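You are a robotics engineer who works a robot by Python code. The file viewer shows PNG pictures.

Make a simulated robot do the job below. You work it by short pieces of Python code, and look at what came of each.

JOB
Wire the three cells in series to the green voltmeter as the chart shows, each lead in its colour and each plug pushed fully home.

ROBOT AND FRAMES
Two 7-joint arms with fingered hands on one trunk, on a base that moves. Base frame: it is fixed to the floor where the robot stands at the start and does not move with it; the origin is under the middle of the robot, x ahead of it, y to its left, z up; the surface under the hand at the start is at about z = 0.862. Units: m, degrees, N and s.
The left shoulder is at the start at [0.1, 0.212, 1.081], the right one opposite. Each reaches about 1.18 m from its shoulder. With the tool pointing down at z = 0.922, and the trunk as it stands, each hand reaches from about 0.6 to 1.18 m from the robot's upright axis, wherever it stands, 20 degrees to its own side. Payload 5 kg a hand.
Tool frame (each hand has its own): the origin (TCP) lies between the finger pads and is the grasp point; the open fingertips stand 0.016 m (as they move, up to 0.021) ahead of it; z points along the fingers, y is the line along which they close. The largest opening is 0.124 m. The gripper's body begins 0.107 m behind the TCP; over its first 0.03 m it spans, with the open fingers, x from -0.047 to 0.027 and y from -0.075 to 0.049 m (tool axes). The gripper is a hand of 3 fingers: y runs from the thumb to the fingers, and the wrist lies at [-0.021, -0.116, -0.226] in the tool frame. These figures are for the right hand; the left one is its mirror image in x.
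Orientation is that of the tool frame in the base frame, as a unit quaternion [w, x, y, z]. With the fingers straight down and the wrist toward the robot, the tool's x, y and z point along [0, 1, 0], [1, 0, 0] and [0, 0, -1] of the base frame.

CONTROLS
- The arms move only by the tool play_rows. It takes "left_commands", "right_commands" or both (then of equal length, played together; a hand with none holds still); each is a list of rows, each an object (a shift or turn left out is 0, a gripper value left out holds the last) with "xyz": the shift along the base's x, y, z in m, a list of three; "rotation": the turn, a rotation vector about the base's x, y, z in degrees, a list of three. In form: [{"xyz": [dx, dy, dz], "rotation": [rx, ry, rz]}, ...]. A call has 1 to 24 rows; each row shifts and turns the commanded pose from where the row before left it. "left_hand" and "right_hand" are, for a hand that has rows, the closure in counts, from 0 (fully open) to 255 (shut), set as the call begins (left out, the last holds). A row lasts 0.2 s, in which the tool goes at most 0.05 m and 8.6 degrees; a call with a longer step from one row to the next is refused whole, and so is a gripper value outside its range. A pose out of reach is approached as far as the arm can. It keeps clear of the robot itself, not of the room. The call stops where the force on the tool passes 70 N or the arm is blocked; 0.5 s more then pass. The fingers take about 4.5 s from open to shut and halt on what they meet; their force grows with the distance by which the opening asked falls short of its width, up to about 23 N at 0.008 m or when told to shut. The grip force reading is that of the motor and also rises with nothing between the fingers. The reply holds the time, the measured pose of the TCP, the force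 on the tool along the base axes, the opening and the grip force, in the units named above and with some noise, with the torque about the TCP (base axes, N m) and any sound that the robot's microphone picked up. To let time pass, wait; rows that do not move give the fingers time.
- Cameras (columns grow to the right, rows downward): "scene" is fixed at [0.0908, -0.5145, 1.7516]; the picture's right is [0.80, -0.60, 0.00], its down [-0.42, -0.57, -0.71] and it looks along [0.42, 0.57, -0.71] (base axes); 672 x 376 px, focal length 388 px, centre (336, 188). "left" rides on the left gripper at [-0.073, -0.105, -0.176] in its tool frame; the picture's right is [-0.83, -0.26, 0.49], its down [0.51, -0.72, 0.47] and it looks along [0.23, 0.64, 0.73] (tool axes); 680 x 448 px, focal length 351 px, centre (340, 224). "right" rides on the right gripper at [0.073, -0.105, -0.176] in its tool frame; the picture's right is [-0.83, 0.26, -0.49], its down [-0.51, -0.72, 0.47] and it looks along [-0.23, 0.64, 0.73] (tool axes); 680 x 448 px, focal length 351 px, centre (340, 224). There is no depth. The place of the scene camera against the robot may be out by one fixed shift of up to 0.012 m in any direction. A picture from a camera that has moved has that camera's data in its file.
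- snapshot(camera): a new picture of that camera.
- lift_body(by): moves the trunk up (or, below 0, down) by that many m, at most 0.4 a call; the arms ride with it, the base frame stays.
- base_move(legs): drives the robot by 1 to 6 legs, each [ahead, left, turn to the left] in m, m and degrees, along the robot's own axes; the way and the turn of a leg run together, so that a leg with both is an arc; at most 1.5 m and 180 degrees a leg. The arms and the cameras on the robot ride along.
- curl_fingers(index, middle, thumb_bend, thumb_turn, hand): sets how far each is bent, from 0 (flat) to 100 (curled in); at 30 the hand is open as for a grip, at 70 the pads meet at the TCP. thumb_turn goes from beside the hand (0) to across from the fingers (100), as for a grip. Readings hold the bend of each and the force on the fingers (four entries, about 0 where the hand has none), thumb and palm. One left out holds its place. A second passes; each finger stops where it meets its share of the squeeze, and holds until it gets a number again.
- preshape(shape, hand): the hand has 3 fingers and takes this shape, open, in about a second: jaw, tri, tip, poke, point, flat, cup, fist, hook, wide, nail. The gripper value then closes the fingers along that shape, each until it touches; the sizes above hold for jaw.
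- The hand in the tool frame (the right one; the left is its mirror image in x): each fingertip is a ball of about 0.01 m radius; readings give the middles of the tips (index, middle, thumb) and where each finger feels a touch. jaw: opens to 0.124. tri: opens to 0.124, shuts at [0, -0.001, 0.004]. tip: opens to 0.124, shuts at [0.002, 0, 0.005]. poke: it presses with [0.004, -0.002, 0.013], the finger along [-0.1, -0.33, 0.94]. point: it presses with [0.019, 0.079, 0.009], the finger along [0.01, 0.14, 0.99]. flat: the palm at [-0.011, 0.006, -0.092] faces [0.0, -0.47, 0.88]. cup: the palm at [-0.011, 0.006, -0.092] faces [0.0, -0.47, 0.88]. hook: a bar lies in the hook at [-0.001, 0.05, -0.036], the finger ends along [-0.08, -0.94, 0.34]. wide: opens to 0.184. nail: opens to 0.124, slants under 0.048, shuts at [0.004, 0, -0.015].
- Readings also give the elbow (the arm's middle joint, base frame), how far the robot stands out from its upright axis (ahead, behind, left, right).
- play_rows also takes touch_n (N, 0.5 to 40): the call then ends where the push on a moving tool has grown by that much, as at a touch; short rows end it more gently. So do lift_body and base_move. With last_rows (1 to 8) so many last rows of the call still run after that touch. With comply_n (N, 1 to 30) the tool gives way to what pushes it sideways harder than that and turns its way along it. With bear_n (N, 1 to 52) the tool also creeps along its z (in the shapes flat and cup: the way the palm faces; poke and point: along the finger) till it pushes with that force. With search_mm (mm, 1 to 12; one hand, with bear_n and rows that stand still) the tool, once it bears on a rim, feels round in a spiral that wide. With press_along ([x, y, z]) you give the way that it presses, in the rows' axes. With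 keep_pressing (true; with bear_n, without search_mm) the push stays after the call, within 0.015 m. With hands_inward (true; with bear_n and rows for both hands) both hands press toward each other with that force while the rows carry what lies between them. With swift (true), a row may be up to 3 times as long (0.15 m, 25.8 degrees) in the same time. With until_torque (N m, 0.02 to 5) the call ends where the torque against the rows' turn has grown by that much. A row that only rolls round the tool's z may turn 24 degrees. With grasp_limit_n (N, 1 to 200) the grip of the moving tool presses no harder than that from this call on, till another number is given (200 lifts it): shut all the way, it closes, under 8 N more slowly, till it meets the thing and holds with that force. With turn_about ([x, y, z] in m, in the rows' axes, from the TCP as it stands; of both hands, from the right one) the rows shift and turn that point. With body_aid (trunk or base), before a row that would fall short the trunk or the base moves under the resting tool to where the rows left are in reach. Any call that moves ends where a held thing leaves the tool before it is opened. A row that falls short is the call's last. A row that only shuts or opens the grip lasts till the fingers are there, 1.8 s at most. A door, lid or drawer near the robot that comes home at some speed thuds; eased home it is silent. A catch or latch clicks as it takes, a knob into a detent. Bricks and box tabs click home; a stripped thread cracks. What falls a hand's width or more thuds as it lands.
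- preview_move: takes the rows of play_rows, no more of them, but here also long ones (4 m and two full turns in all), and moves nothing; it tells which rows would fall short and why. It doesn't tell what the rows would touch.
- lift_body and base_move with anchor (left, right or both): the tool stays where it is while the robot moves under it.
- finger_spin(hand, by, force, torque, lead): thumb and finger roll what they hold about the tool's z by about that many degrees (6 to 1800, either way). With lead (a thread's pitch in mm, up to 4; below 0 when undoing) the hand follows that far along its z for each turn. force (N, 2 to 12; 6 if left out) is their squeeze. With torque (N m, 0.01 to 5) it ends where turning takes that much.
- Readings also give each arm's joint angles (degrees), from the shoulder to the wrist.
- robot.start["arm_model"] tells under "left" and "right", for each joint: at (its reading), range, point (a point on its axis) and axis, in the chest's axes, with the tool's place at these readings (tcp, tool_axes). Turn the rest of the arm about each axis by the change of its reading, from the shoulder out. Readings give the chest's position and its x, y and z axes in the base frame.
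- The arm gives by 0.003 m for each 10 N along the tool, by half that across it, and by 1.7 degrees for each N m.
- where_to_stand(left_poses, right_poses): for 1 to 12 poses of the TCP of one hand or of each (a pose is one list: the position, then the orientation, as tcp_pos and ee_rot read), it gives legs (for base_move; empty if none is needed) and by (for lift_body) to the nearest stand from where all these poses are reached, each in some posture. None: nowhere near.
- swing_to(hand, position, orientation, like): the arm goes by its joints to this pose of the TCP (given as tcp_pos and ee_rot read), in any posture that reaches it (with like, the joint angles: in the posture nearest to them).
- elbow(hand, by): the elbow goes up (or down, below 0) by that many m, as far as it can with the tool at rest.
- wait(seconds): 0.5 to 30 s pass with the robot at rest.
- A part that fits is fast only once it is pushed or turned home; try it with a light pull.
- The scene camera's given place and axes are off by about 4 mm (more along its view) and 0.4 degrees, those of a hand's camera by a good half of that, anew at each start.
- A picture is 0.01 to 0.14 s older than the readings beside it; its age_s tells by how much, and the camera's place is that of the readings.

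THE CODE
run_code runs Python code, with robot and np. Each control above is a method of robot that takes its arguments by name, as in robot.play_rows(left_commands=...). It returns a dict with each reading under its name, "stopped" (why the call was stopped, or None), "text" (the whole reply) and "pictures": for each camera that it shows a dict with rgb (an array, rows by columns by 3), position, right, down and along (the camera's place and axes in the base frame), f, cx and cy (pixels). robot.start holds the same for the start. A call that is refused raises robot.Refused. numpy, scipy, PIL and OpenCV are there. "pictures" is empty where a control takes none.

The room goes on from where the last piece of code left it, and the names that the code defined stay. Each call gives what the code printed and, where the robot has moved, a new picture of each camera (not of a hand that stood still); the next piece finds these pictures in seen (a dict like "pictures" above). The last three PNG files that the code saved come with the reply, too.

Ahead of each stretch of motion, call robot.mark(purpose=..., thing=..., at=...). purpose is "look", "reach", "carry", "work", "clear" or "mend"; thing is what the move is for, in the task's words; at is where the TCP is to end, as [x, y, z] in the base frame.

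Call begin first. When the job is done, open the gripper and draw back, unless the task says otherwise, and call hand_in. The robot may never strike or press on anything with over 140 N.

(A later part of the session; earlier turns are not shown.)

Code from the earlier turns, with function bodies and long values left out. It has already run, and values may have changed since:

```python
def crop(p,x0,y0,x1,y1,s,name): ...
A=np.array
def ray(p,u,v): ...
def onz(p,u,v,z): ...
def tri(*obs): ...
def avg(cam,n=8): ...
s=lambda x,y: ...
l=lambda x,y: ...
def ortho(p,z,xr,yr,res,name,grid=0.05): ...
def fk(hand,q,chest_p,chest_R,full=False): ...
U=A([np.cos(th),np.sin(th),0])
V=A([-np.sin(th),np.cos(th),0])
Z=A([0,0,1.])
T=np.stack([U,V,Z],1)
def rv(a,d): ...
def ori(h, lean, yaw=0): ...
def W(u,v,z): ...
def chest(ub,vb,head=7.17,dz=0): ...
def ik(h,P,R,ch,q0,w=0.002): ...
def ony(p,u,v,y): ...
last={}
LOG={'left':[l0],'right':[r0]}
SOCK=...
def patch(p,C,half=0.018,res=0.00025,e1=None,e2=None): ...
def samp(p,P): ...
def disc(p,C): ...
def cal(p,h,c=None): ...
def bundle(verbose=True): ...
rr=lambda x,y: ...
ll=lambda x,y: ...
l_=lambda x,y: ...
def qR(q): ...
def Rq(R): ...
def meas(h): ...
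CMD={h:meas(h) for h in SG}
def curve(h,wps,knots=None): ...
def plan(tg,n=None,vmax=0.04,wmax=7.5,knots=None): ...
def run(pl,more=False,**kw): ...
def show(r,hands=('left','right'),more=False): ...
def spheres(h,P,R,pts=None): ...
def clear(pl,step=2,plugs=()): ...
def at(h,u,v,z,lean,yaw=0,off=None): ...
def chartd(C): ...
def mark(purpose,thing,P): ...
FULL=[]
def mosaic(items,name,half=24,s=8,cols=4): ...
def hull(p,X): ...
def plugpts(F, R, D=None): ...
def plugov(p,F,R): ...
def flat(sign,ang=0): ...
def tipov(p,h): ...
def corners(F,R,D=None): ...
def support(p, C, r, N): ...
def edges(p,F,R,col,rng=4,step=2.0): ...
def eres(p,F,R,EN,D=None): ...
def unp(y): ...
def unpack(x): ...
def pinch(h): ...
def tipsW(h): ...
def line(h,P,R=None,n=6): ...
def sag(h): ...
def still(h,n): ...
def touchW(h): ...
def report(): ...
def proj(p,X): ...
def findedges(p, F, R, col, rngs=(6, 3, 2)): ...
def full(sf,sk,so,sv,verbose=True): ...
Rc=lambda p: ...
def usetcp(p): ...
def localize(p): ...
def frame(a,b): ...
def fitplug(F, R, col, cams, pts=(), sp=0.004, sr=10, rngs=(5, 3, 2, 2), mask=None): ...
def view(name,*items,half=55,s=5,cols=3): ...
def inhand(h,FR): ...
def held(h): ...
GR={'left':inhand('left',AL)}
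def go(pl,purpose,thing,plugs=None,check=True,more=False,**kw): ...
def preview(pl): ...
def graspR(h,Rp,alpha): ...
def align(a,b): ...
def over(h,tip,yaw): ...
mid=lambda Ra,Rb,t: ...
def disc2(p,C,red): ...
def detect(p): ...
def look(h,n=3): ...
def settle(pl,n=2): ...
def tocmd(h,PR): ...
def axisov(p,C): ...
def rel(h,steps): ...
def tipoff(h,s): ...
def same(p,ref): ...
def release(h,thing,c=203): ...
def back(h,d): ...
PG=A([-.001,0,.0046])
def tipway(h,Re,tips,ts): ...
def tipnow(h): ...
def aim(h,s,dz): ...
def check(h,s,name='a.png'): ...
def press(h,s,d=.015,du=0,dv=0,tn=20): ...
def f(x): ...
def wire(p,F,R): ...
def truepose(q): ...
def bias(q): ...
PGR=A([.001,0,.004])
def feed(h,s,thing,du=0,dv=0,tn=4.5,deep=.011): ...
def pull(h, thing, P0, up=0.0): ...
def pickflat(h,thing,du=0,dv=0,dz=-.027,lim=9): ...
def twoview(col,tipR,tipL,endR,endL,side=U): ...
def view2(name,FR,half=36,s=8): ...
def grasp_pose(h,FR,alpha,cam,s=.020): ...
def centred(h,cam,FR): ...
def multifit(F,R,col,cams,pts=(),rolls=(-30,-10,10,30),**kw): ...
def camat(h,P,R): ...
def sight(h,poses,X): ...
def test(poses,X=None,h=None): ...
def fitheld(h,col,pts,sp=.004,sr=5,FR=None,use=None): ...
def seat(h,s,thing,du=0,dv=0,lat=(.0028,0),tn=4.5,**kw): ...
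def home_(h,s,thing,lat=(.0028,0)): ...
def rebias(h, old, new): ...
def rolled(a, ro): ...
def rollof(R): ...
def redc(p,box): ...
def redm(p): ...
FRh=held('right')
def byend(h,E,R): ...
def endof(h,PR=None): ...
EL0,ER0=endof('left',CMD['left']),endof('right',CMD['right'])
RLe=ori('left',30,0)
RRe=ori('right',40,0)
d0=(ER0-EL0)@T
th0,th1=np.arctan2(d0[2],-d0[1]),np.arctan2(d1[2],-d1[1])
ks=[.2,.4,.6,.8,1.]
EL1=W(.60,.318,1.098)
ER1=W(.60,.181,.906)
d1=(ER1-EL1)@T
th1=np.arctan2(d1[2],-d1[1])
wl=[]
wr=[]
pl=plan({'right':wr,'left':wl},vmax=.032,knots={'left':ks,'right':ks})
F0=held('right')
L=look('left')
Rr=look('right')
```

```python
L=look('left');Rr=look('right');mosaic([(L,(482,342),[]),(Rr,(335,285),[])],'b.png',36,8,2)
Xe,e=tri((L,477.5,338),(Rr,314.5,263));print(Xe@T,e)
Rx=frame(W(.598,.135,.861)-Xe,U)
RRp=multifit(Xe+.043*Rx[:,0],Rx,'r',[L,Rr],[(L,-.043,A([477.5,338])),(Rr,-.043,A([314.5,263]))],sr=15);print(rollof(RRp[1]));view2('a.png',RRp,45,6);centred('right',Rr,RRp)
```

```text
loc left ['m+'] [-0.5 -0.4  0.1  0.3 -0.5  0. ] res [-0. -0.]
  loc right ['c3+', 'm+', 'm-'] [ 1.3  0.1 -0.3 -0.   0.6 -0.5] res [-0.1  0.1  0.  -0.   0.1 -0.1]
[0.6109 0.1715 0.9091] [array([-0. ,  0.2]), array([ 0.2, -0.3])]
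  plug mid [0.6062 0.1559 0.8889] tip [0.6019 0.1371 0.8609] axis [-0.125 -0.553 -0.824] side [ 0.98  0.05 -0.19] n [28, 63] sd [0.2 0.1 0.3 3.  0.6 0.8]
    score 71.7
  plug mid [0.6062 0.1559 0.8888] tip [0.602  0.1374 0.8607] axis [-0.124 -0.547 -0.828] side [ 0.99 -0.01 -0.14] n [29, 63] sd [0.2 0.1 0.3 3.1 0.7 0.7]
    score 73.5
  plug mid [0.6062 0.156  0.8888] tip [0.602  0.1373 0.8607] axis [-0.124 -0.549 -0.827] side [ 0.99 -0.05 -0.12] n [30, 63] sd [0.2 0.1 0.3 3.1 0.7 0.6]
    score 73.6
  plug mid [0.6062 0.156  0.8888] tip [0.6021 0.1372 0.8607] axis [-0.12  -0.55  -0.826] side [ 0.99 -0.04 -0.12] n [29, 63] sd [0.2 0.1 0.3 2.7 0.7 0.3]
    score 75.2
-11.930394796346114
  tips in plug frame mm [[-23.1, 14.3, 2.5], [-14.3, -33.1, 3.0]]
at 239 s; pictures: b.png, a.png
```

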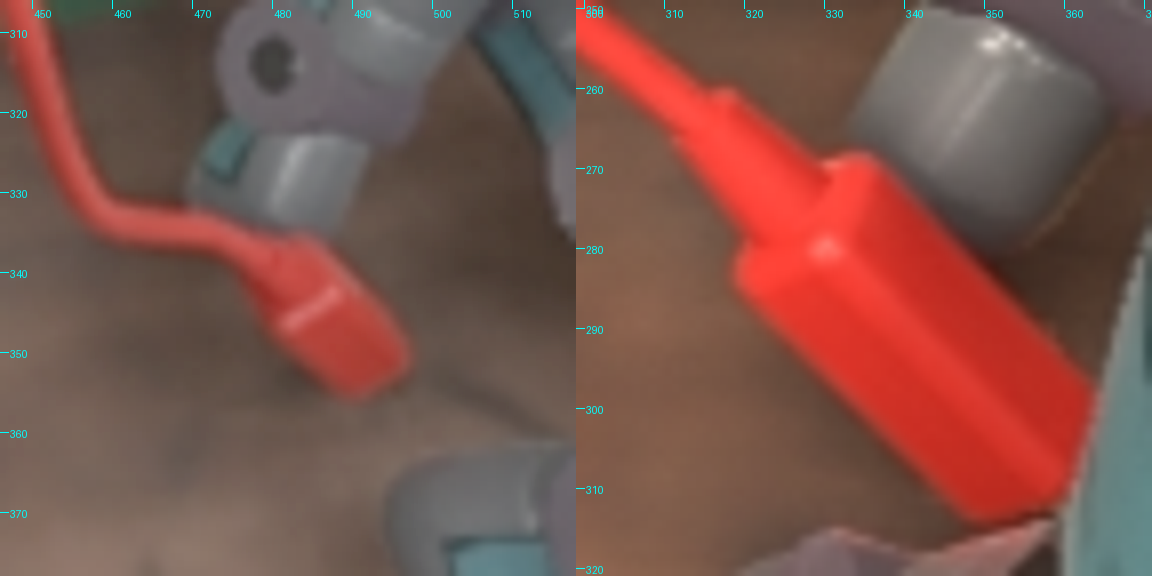

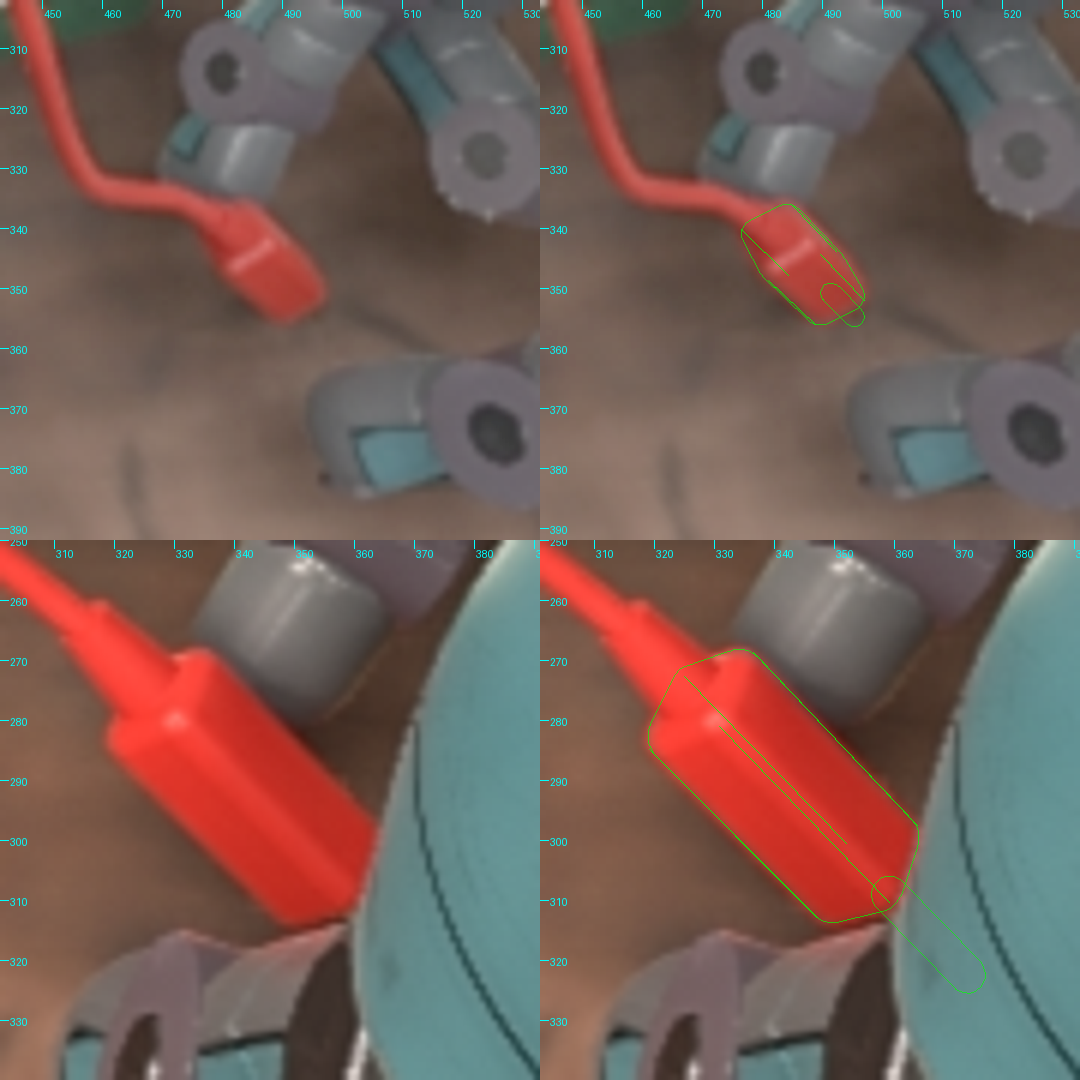

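```python
P0,R0c=CMD['right'];pc=P0+R0c@PGR-.0027*RRp[1][:,2]-.002*RRp[1][:,0];Rn=ori('right',24,0)
r=go(settle(plan({'right':[(pc-Rn@PGR,Rn)]},wmax=5),1),'reach','red lead',check=False)
L=look('left');Rr=look('right');F2=fitplug(*RRp,'r',[L,Rr],sr=8);centred('right',Rr,F2);view2('a.png',F2,45,6)
```

```text
t 240.5 stopped: None
  right uvz [0.5999 0.1561 0.8963] F [ 0.6 -0.6  0.2] w 0.028 gf 0.0 ff [0.1, 0.1, 0.1, 0.0, 0.1, 0.1] q [120.  44. -80.  99.  67. -58.  66.]
  err right [ 0.6 -0.8 -3.2] [-0.21 -0.14  0.18]
  loc left ['m+', 'm-'] [-0.4 -0.4  0.1  0.3 -0.4  0.1] res [-0.1 -0.1  0.   0. ]
  loc right ['m+', 'm-'] [ 0.3 -0.3 -0.2  0.2  0.1 -0. ] res [-0. -0.  0. -0.]
  plug mid [0.6065 0.1569 0.8883] tip [0.6022 0.1372 0.861 ] axis [-0.127 -0.581 -0.804] side [ 0.96  0.13 -0.25] n [29, 60] sd [0.3 0.1 0.5 2.8 0.7 0.9]
  tips in plug frame mm [[-24.8, 14.5, 4.0], [-16.1, -31.9, -5.6]]
at 241 s; pictures: scene, right, a.png
```

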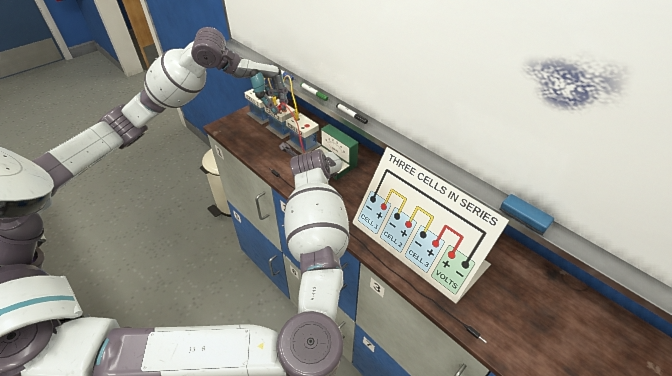

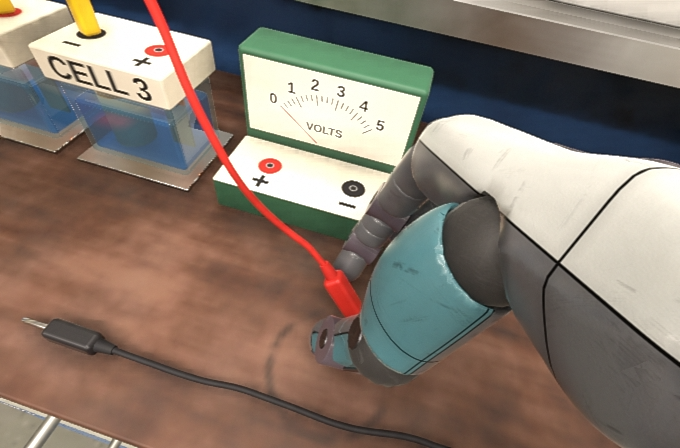

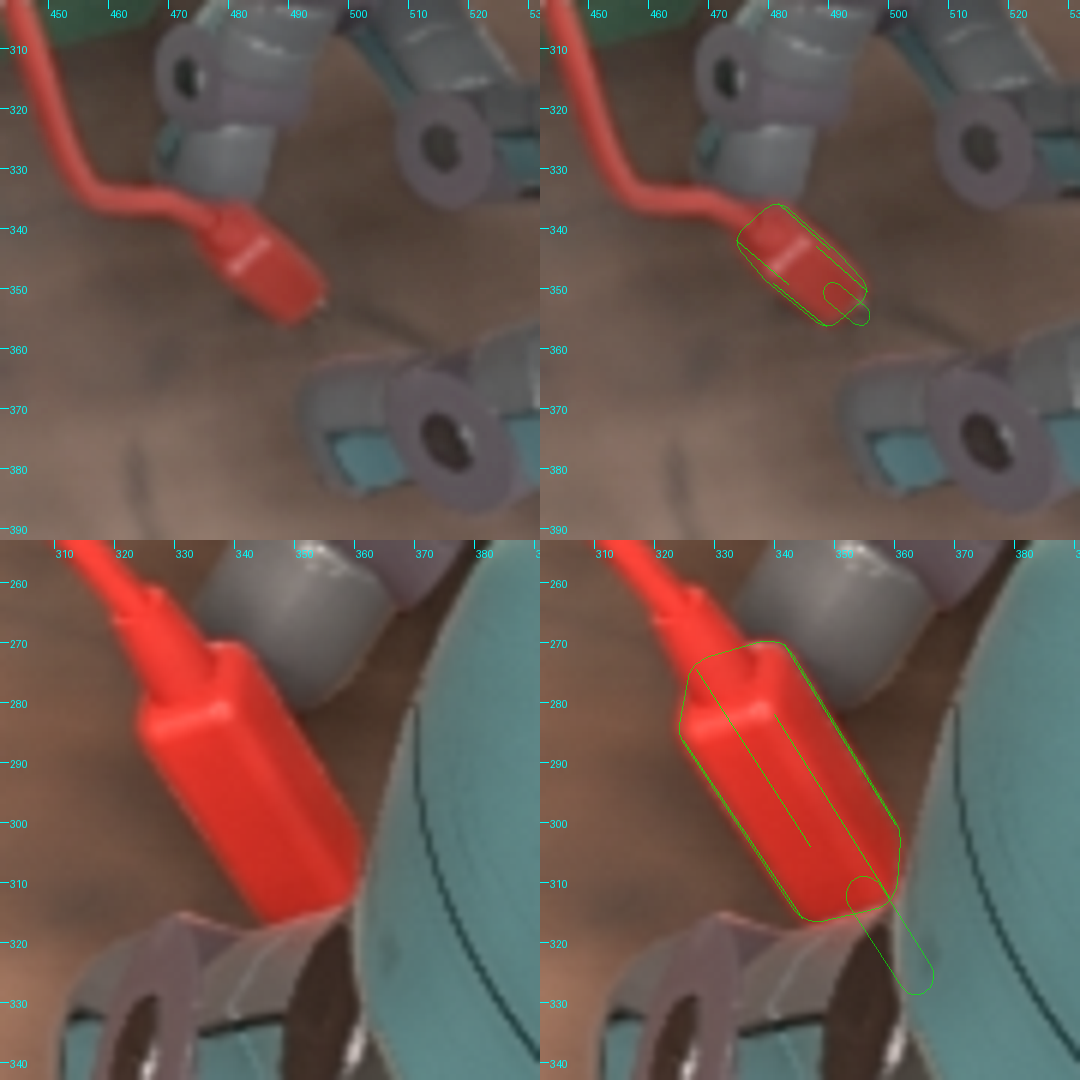

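```python
RRp=F2;r=run({'right':still('right',5)},True,right_hand=255,grasp_limit_n=16);print(last.get('right_touch'))
L=look('left');Rr=look('right')
tp_=RRp[0]+.018*RRp[1][:,0];Pt,Rt=truepose(Rr);pc=Pt+Rt@pinch('right');Rx=frame(tp_-pc,Rt[:,1]);F2=(tp_-.018*Rx[:,0],Rx)
F2=fitheld('right','r',[],sr=8,FR=F2);view2('a.png',F2,45,6)
```

```text
t 242.7 stopped: None
  right uvz [0.5998 0.1564 0.8964] F [ 0.1  0.1 -0.3] w 0.0032 gf 15.9 ff [17.6, 0.1, 0.0, 0.0, 17.6, 0.0] q [120.  44. -80.  99.  67. -58.  66.]
    bend [67.0, 99.0, 69.0, 100.0] tips [[0.0029, 0.012, 0.0053], [-0.0123, -0.0038, -0.0685], [-0.0009, -0.0148, 0.0041]]
  err right [ 0.5 -0.6 -3.1] [-0.04 -0.17  0.26]
[[0.001, 0.006, 0.0051], None, [-0.0005, -0.0059, 0.0039]]
  loc left ['m+', 'm-'] [-0.5 -0.4  0.1  0.3 -0.4  0.1] res [-0.1 -0.1  0.   0. ]
  loc right ['c3-', 'c3+', 'm+', 'm-'] [ 0.4 -0.1 -0.1  0.2  0.1 -0.7] res [-0.1  0.1  0.1  0.   0.  -0.1  0.  -0. ]
  axis [ 0.059 -0.615 -0.786] [16, 26]
  tips in plug frame mm [[-22.1, 12.3, 2.2], [-20.7, -14.7, 2.1]]
at 243 s; pictures: scene, right, a.png
```

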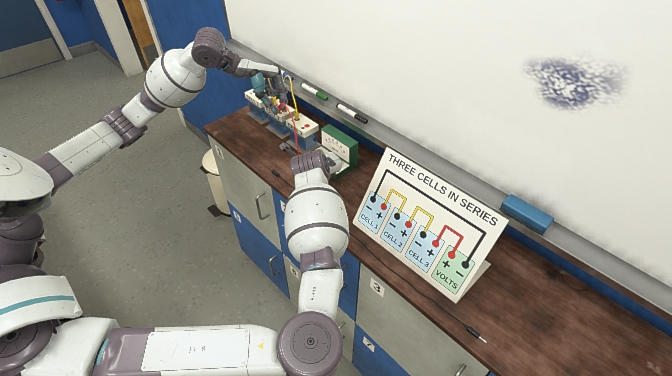

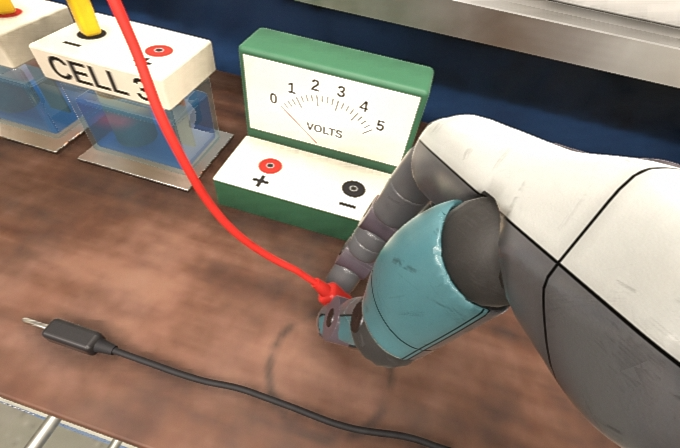

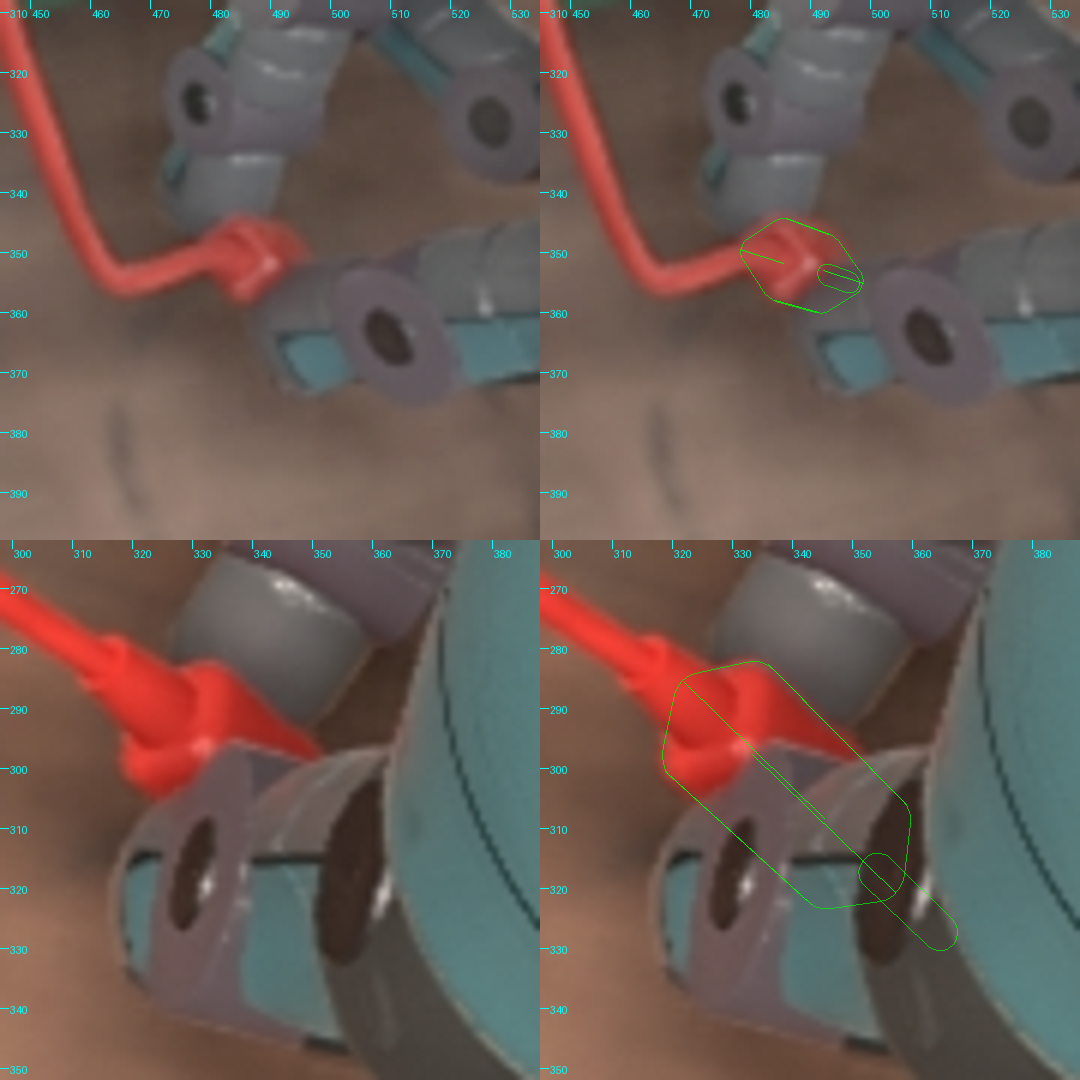

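```python
for yw in (45,55,65):
    hr=over('right',SOCK['m+']+.01*Z,yw)
    for (u,v,z,ln,y2) in [(.65,.37,1.02,50,10),(.66,.38,1.03,40,0),(.64,.38,1.02,58,20)]:
        hl=at('left',u,v,z,ln,y2,PG);print('---',yw,u,v,z,ln,y2,'chord',np.linalg.norm(endof('left',hl)-endof('right',hr)).round(3))
        test({'left':hl,'right':hr},SOCK['m+']+.008*Z,'left');print('  own',*sight('right',{'left':hl,'right':hr},SOCK['m+']+.008*Z))
```

```text
--- 45 0.65 0.37 1.02 50 10 chord 0.157
  clr ('left', 'c3-') 0.034 idx 0
  clr ('right', 'deck') 0.035 idx 0
  clr ('right', 'face') 0.009 idx 0
  clr hh 0.113 th th2 0
  q {'left': [99.0, 45.0, -42.0, 97.0, 67.0, -60.0, 68.0], 'right': [94.0, 25.0, -52.0, 99.0, 13.0, -69.0, 124.0]}
  sight [413. 335.] dist 0.39 el 48 az -50 (np.float64(0.0028), 'right', 'th')
  own [366. 328.] dist 0.25 el 50 az 8 (np.float64(-0.0116), 'right', 'th2')
--- 45 0.66 0.38 1.03 40 0 chord 0.164
  clr ('left', 'c3-') 0.031 idx 0
  clr ('right', 'deck') 0.035 idx 0
  clr ('right', 'face') 0.009 idx 0
  clr hh 0.129 th th2 0
  q {'left': [107.0, 43.0, -45.0, 88.0, 76.0, -67.0, 51.0], 'right': [94.0, 25.0, -52.0, 99.0, 13.0, -69.0, 124.0]}
  sight [434. 315.] dist 0.40 el 52 az -54 (np.float64(0.0007), 'right', 'th')
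  own [366. 328.] dist 0.25 el 50 az 8 (np.float64(-0.0116), 'right', 'th2')
--- 45 0.64 0.38 1.02 58 20 chord 0.17
  clr ('right', 'deck') 0.035 idx 0
  clr ('right', 'face') 0.009 idx 0
  clr hh 0.119 th th2 0
  q {'left': [92.0, 46.0, -36.0, 104.0, 55.0, -57.0, 85.0], 'right': [94.0, 25.0, -52.0, 99.0, 13.0, -69.0, 124.0]}
  sight [409. 360.] dist 0.40 el 44 az -47 (np.float64(0.0055), 'right', 'th')
  own [366. 328.] dist 0.25 el 50 az 8 (np.float64(-0.0116), 'right', 'th2')
--- 55 0.65 0.37 1.02 50 10 chord 0.157
  clr ('left', 'c3-') 0.034 idx 0
  clr ('right', 'deck') 0.035 idx 0
  clr ('right', 'face') 0.012 idx 0
  clr hh 0.102 th th2 0
  q {'left': [99.0, 45.0, -42.0, 97.0, 67.0, -60.0, 68.0], 'right': [93.0, 20.0, -52.0, 99.0, 4.0, -79.0, 129.0]}
  sight [413. 335.] dist 0.39 el 48 az -50 (np.float64(0.0021), 'right', 'th')
  own [366. 328.] dist 0.25 el 50 az -2 (np.float64(-0.0116), 'right', 'th2')
--- 55 0.66 0.38 1.03 40 0 chord 0.164
  clr ('left', 'c3-') 0.031 idx 0
  clr ('right', 'deck') 0.035 idx 0
  clr ('right', 'face') 0.012 idx 0
  clr hh 0.118 th th2 0
  q {'left': [107.0, 43.0, -45.0, 88.0, 76.0, -67.0, 51.0], 'right': [93.0, 20.0, -52.0, 99.0, 4.0, -79.0, 129.0]}
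  sight [434. 315.] dist 0.40 el 52 az -54 (np.float64(-0.0007), 'right', 'th')
  own [366. 328.] dist 0.25 el 50 az -2 (np.float64(-0.0116), 'right', 'th2')
--- 55 0.64 0.38 1.02 58 20 chord 0.17
  clr ('right', 'deck') 0.035 idx 0
  clr ('right', 'face') 0.012 idx 0
  clr hh 0.108 th th2 0
  q {'left': [92.0, 46.0, -36.0, 104.0, 55.0, -57.0, 85.0], 'right': [93.0, 20.0, -52.0, 99.0, 4.0, -79.0, 129.0]}
  sight [409. 360.] dist 0.40 el 44 az -47 (np.float64(0.0052), 'right', 'th')
  own [366. 328.] dist 0.25 el 50 az -2 (np.float64(-0.0116), 'right', 'th2')
--- 65 0.65 0.37 1.02 50 10 chord 0.157
  clr ('left', 'c3-') 0.034 idx 0
  clr ('right', 'cells') 0.04 th 0
  clr ('right', 'deck') 0.035 idx 0
  clr ('right', 'face') 0.015 idx 0
  clr hh 0.09 th th2 0
  q {'left': [99.0, 45.0, -42.0, 97.0, 67.0, -60.0, 68.0], 'right': [88.0, 11.0, -45.0, 97.0, -10.0, -88.0, 127.0]}
  sight [413. 335.] dist 0.39 el 48 az -50 (np.float64(0.0024), 'right', 'th')
  own [366. 328.] dist 0.25 el 50 az -12 (np.float64(-0.0116), 'right', 'th2')
--- 65 0.66 0.38 1.03 40 0 chord 0.164
  clr ('left', 'c3-') 0.031 idx 0
  clr ('right', 'cells') 0.04 th 0
  clr ('right', 'deck') 0.035 idx 0
  clr ('right', 'face') 0.015 idx 0
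  clr hh 0.107 th th2 0
  q {'left': [107.0, 43.0, -45.0, 88.0, 76.0, -67.0, 51.0], 'right': [88.0, 11.0, -45.0, 97.0, -10.0, -88.0, 127.0]}
  sight [434. 315.] dist 0.40 el 52 az -54 (np.float64(-0.0008), 'right', 'th')
  own [366. 328.] dist 0.25 el 50 az -12 (np.float64(-0.0116), 'right', 'th2')
--- 65 0.64 0.38 1.02 58 20 chord 0.17
  clr ('right', 'cells') 0.04 th 0
  clr ('right', 'deck') 0.035 idx 0
  clr ('right', 'face') 0.015 idx 0
  clr hh 0.096 th th2 0
  q {'left': [92.0, 46.0, -36.0, 104.0, 55.0, -57.0, 85.0], 'right': [88.0, 11.0, -45.0, 97.0, -10.0, -88.0, 127.0]}
  sight [409. 360.] dist 0.40 el 44 az -47 (np.float64(0.0057), 'right', 'th')
  own [366. 328.] dist 0.25 el 50 az -12 (np.float64(-0.0116), 'right', 'th2')
at 243 s; pictures: none, as the robot has not moved
```

```python
hr=over('right',SOCK['m+']+.013*Z,52);hl=at('left',.64,.372,1.015,58,20,PG)
t0=tipnow('right')-sag('right');ks=[.2,.68,1.]
wr=tipway('right',hr[1],[t0+W(.004,.008,.022),W(.668,.222,.911),SOCK['m+']+.013*Z],[.15,.85,1])
wl=[(CMD['left'][0]+(hl[0]-CMD['left'][0])*k,mid(CMD['left'][1],hl[1],k)) for k in (.08,.62,1)]
pl=plan({'right':wr,'left':wl},vmax=.025,wmax=6,knots={'left':ks,'right':ks})
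print([np.linalg.norm(endof('left',(pl['left']['P'][i],pl['left']['R'][i]))-endof('right',(pl['right']['P'][i],pl['right']['R'][i]))).round(3).item() for i in range(0,len(pl['left']['P']),2)])
r=go(settle(pl,2),'carry','red lead',more=True)
Lo,Ro=L,Rr;L=look('left');Rr=look('right');F2=rebias('right',Ro,Rr);view2('a.png',F2,45,6);crop(L,0,0,680,448,1.6,'l.png')
```

```text
[0.235, 0.232, 0.223, 0.211, 0.195, 0.177, 0.163, 0.158, 0.157, 0.158, 0.16]
  clr ('right', 'table') 0.023 th 0
  clr ('right', 'deck') 0.037 idx 0
  clr hh 0.101 th th2 20
  clr ('right', 'face') 0.011 idx 22
  q {'right': [83.0, 11.0, -35.0, 99.0, -2.0, -77.0, 111.0], 'left': [93.0, 47.0, -39.0, 105.0, 54.0, -56.0, 87.0]}
23 rows; ['every row is in reach']
t 247.8 stopped: None
  right uvz [0.6958 0.2409 0.9393] F [ 0.8 -0.4 -0.3] w 0.0031 gf 16.0 ff [16.6, 0.1, 0.0, 0.1, 16.6, 0.0] q [108.  28. -71.  99.  14. -74. 144.]
    bend [66.0, 100.0, 69.0, 100.0] tips [[0.0038, 0.0122, 0.0065], [-0.0121, -0.0026, -0.071], [0.0, -0.0138, 0.0043]]
  left uvz [0.6383 0.3763 1.0181] F [-0.1 -0.3  0.3] w 0.0106 gf 13.3 ff [10.3, 0.1, 0.0, 0.0, 10.3, 0.0] q [ 88.  42. -30. 105.  52. -62.  83.]
    bend [68.0, 100.0, 66.0, 100.0] tips [[-0.0031, 0.0124, 0.0051], [0.0131, -0.0029, -0.0708], [-0.0008, -0.0146, 0.004]]
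  * left joints allow a turn about the tool's z of [220.0, -110.0]
  err right [ 1.5  0.7 -2.9] [-0.37 -0.33  0.1 ]
  err left [-0.2  0.1  1.5] [-0.23 -0.    0.03]
  loc left ['c3+', 'm+'] [-1.3  0.8  0.9  0.2 -1.1 -0. ] res [-0.   0.3 -0.1 -0.3]
  loc right ['c3+'] [ 0.6 -0.1  0.3  0.1  0.3 -0.1] res [ 0. -0.]
at 248 s; pictures: scene, right, left, a.png, l.png
```

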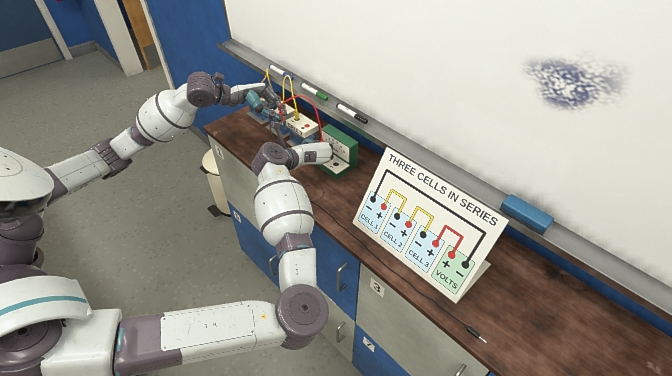

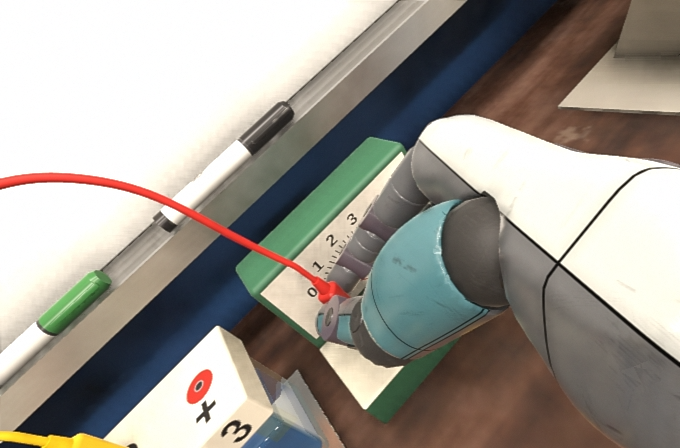

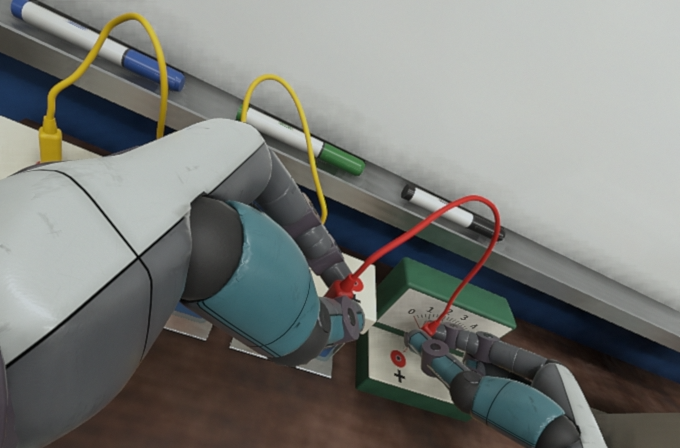

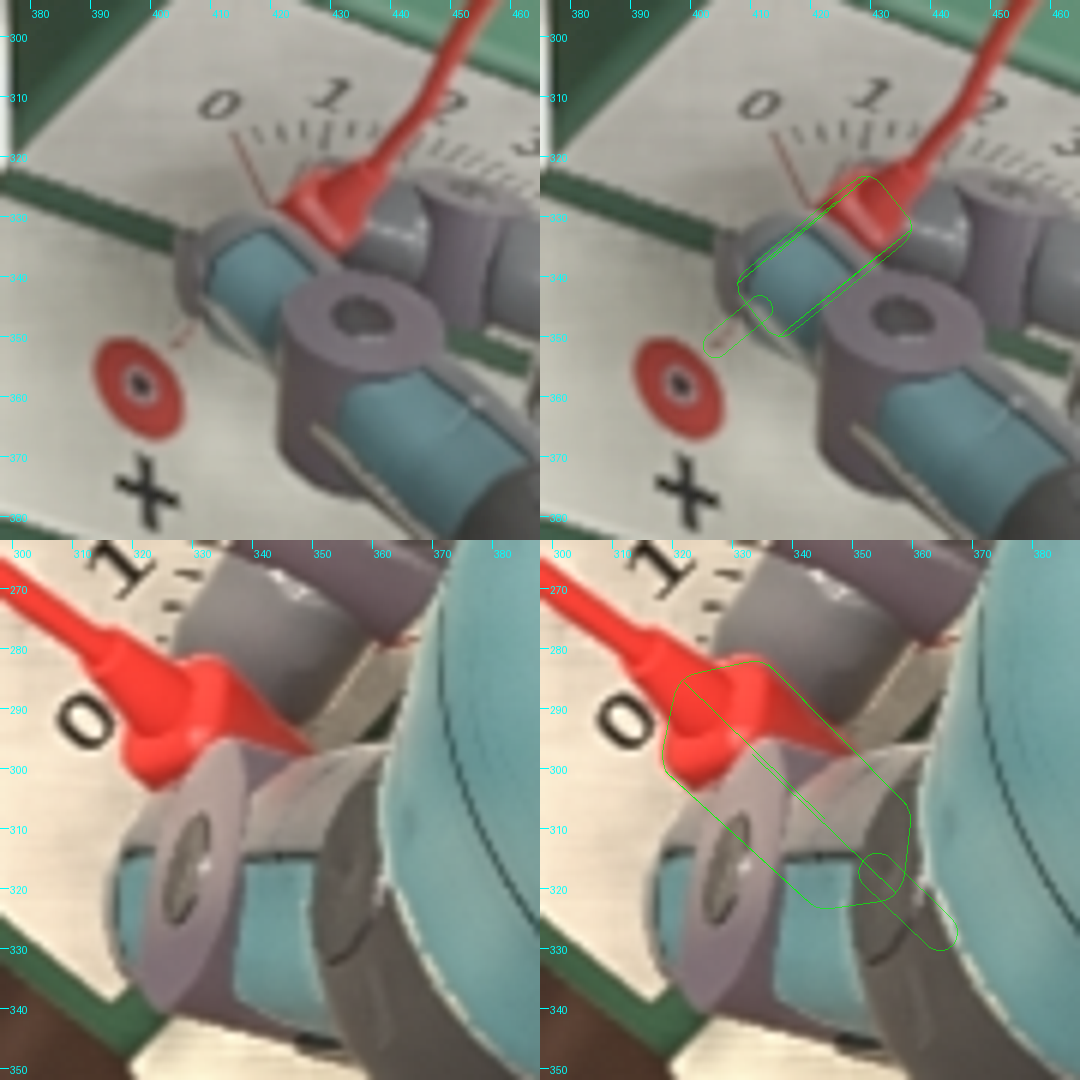

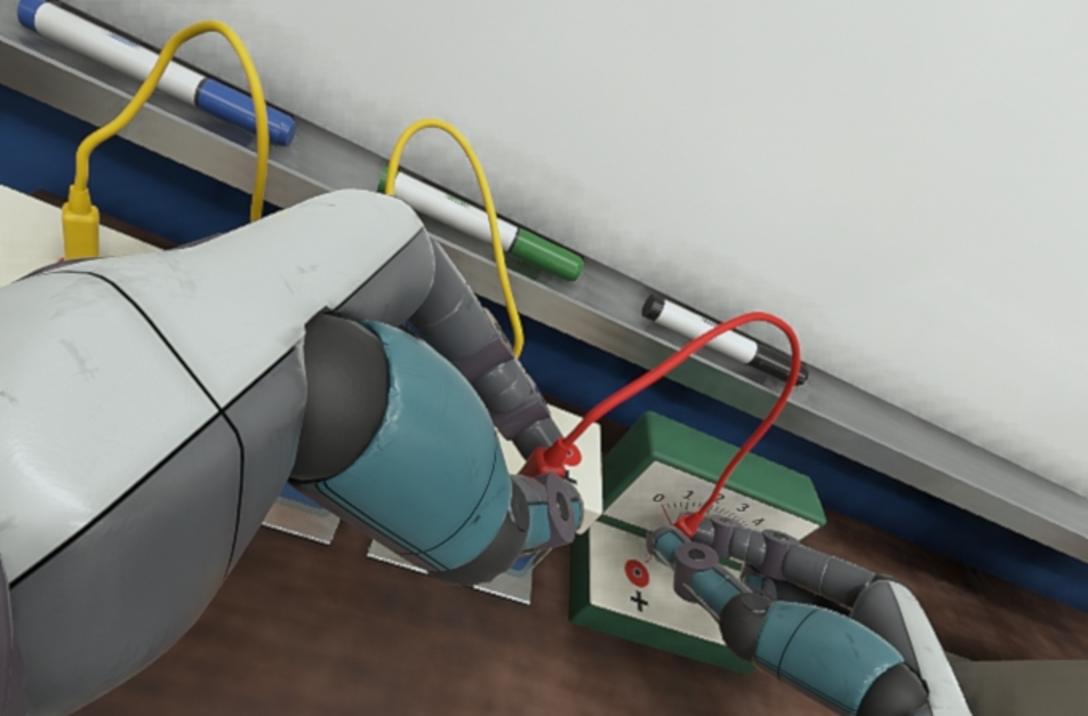

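```python
mosaic([(L,(402,353),[]),(L,(434,326),[]),(Rr,(319,285),[])],'a.png',14,16,3)
```

```text
at 248 s; pictures: a.png
```

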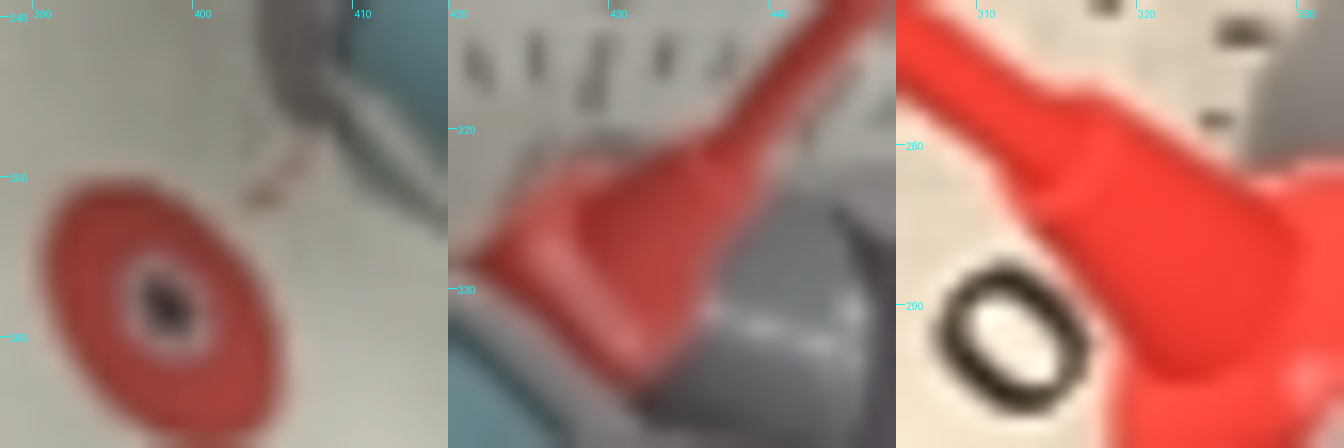

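```python
def only(h,names):
    p=LOG[h][-1];p['obs']={k:v for k,v in p['obs'].items() if k in names};return localize(p)
L=only('left',['m+'])
print(tri((L,437.6,321.8),(Rr,315.2,280.3))[0]@T,tri((L,437.6,321.8),(Rr,315.2,280.3))[1],SOCK['m+']@T,bias(Rr)@T,bias(L)@T)
F3=fitheld('right','r',[(L,.0178,A([403.2,352.])),(L,-.043,A([437.6,321.8])),(Rr,-.043,A([315.2,280.3]))],FR=F2)
check('right','m+');view2('b.png',F3,36,7)
```

```text
loc left ['m+'] [-1.5  0.1  0.2  0.  -1.   0.3] res [-0.1  0. ]
[0.7022 0.2449 0.9584] [array([-0.2,  0.4]), array([-0.4, -0.6])] [0.6985 0.2442 0.8892] [-0.0007 -0.001   0.0002] [ 0.0002  0.0017 -0.0006]
  axis [ 0.005 -0.025 -1.   ] [11, 25]
  tips in plug frame mm [[-23.0, 11.3, 2.3], [-22.4, -15.0, 2.3]]
tip off [ 3.6 -0.8  8.8]
at 248 s; pictures: a.png, b.png
```

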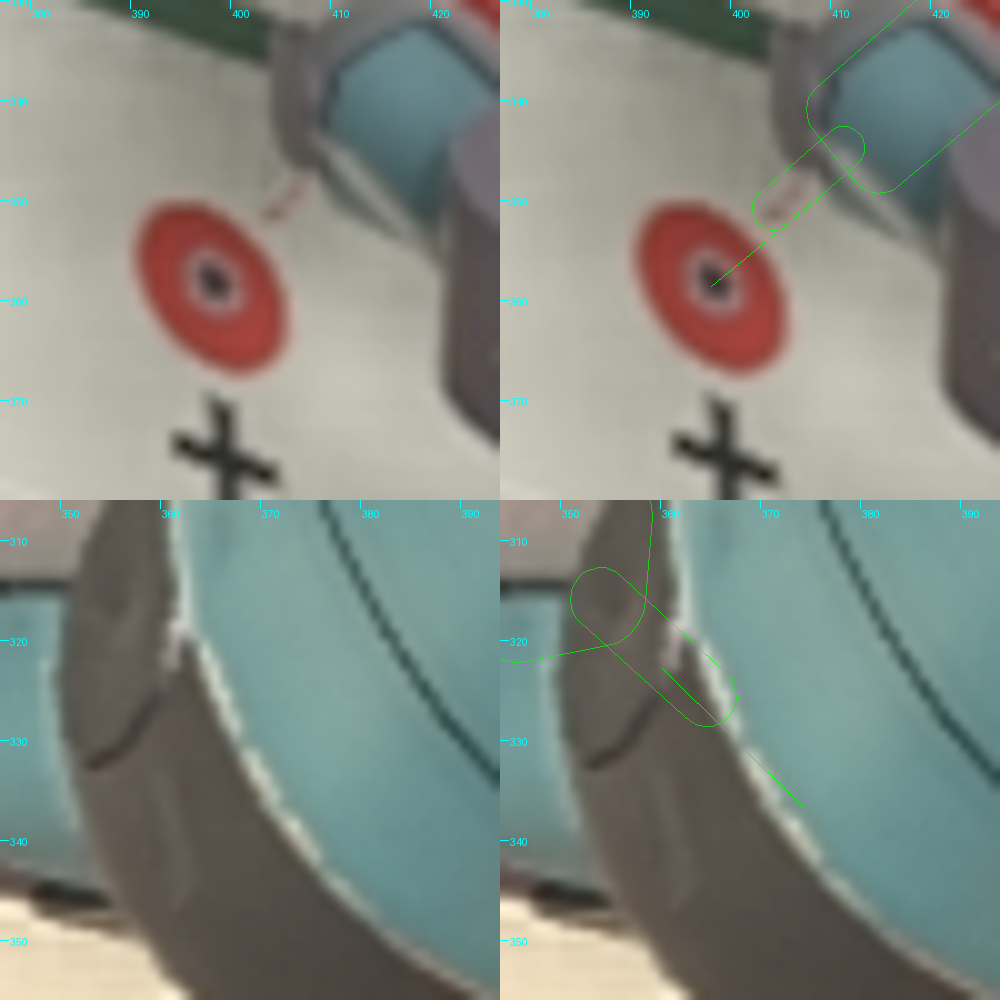

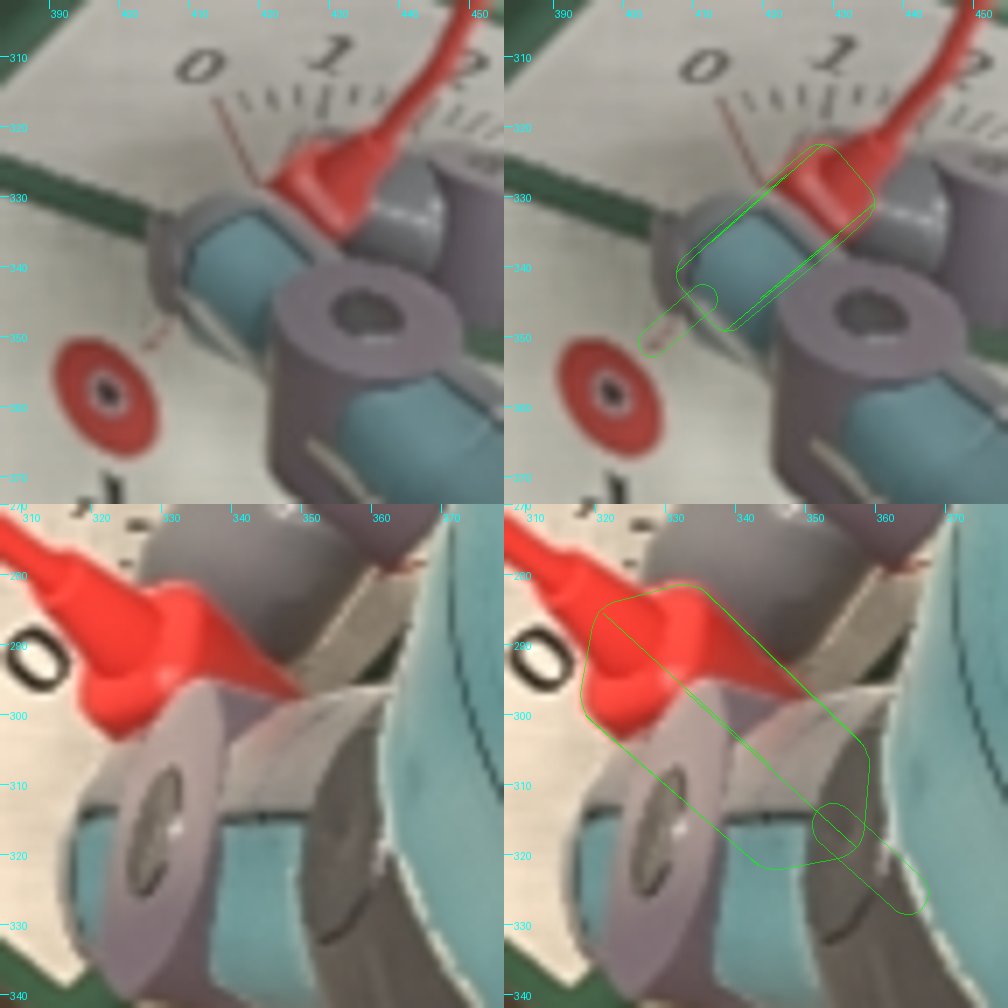

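```python
g=aim('right','m+',.003)
r=go(settle({'right':line('right',*g,3)},2),'carry','red lead',check=False)
Lo,Ro=L,Rr;look('left');L=only('left',['m+']);Rr=look('right');check('right','m+');print(((rebias('right',Ro,Rr)[0]-held('right')[0])@T*1e3).round(1))
```

```text
t 248.8 stopped: None
  right uvz [0.6905 0.2388 0.9339] F [-0.6  0.7 -0.1] w 0.0032 gf 16.2 ff [16.5, 0.0, 0.0, 0.0, 16.4, 0.0] q [107.  29. -71. 100.  14. -73. 144.]
  err right [-0.4 -1.2 -2.5] [-0.28 -0.17 -0.04]
  loc left ['c3+', 'm+'] [-1.4  0.7  0.8  0.2 -1.1 -0. ] res [-0.   0.2 -0.1 -0.2]
  loc left ['m+'] [-1.5  0.   0.2  0.  -1.   0.3] res [-0.1  0. ]
  loc right ['c3+'] [ 0.7 -0.   0.3  0.1  0.3 -0.1] res [ 0. -0.]
tip off [-2.  -1.9  3.4]
[0.5 0.6 0.5]
at 249 s; pictures: scene, right, a.png
```

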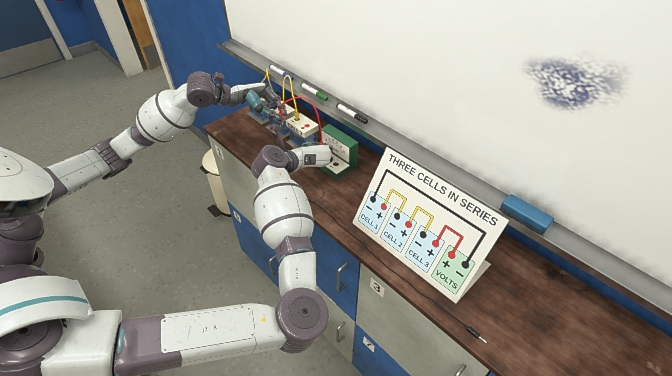

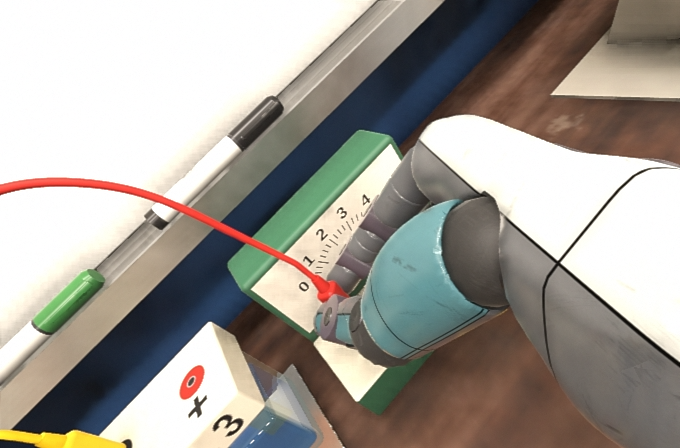

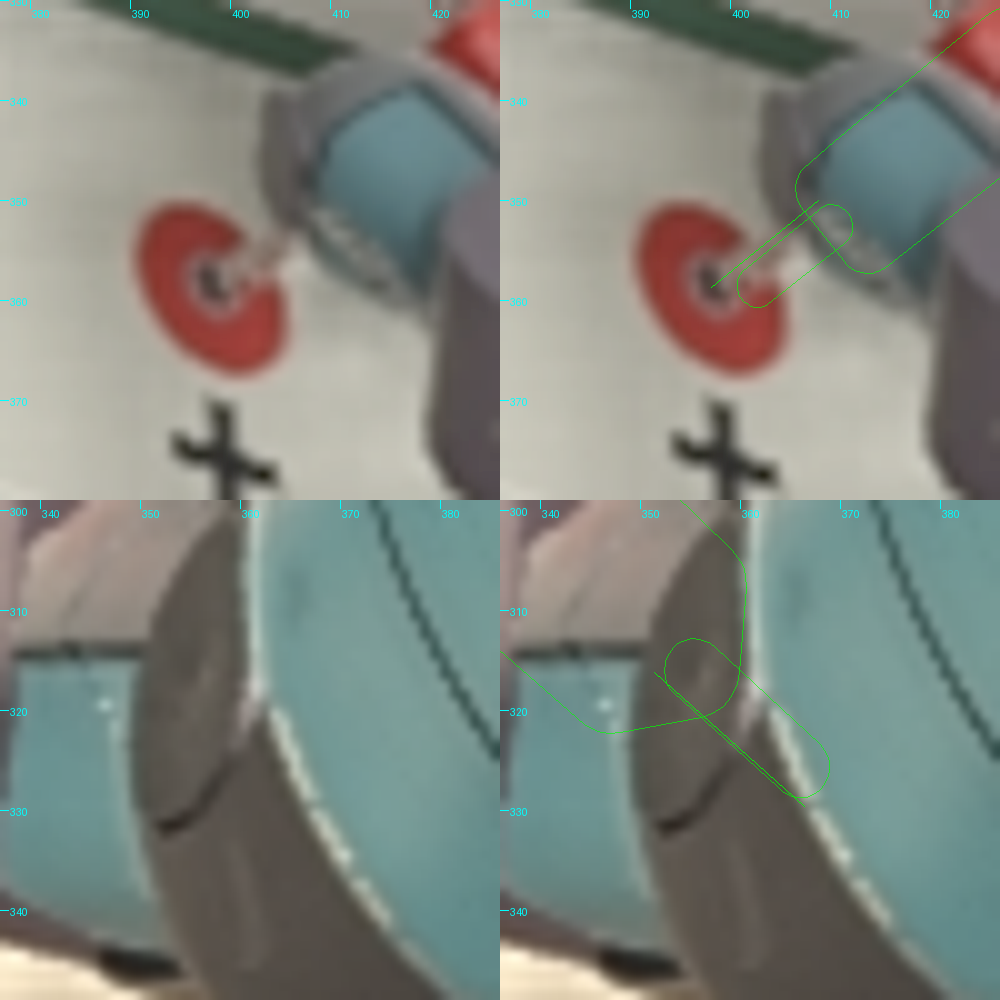

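```python
look('left',6);L=only('left',['m+']);Rr=look('right',4);print(last['right_fingertips'])
mosaic([(L,(401,356),[]),(L,(433,332),[]),(Rr,(319,285),[])],'a.png',14,16,3)
```

```text
loc left ['c3+', 'm+'] [-1.5  0.7  0.7  0.2 -1.1 -0. ] res [-0.   0.2 -0.  -0.2]
  loc left ['m+'] [-1.5  0.   0.2  0.  -1.   0.3] res [-0.1  0. ]
  loc right ['c3+'] [ 0.7 -0.   0.3  0.1  0.3 -0.1] res [ 0. -0.]
[[0.0038, 0.0122, 0.0065], [-0.0121, -0.0026, -0.071], [0.0007, -0.0143, 0.0037]]
at 249 s; pictures: a.png
```

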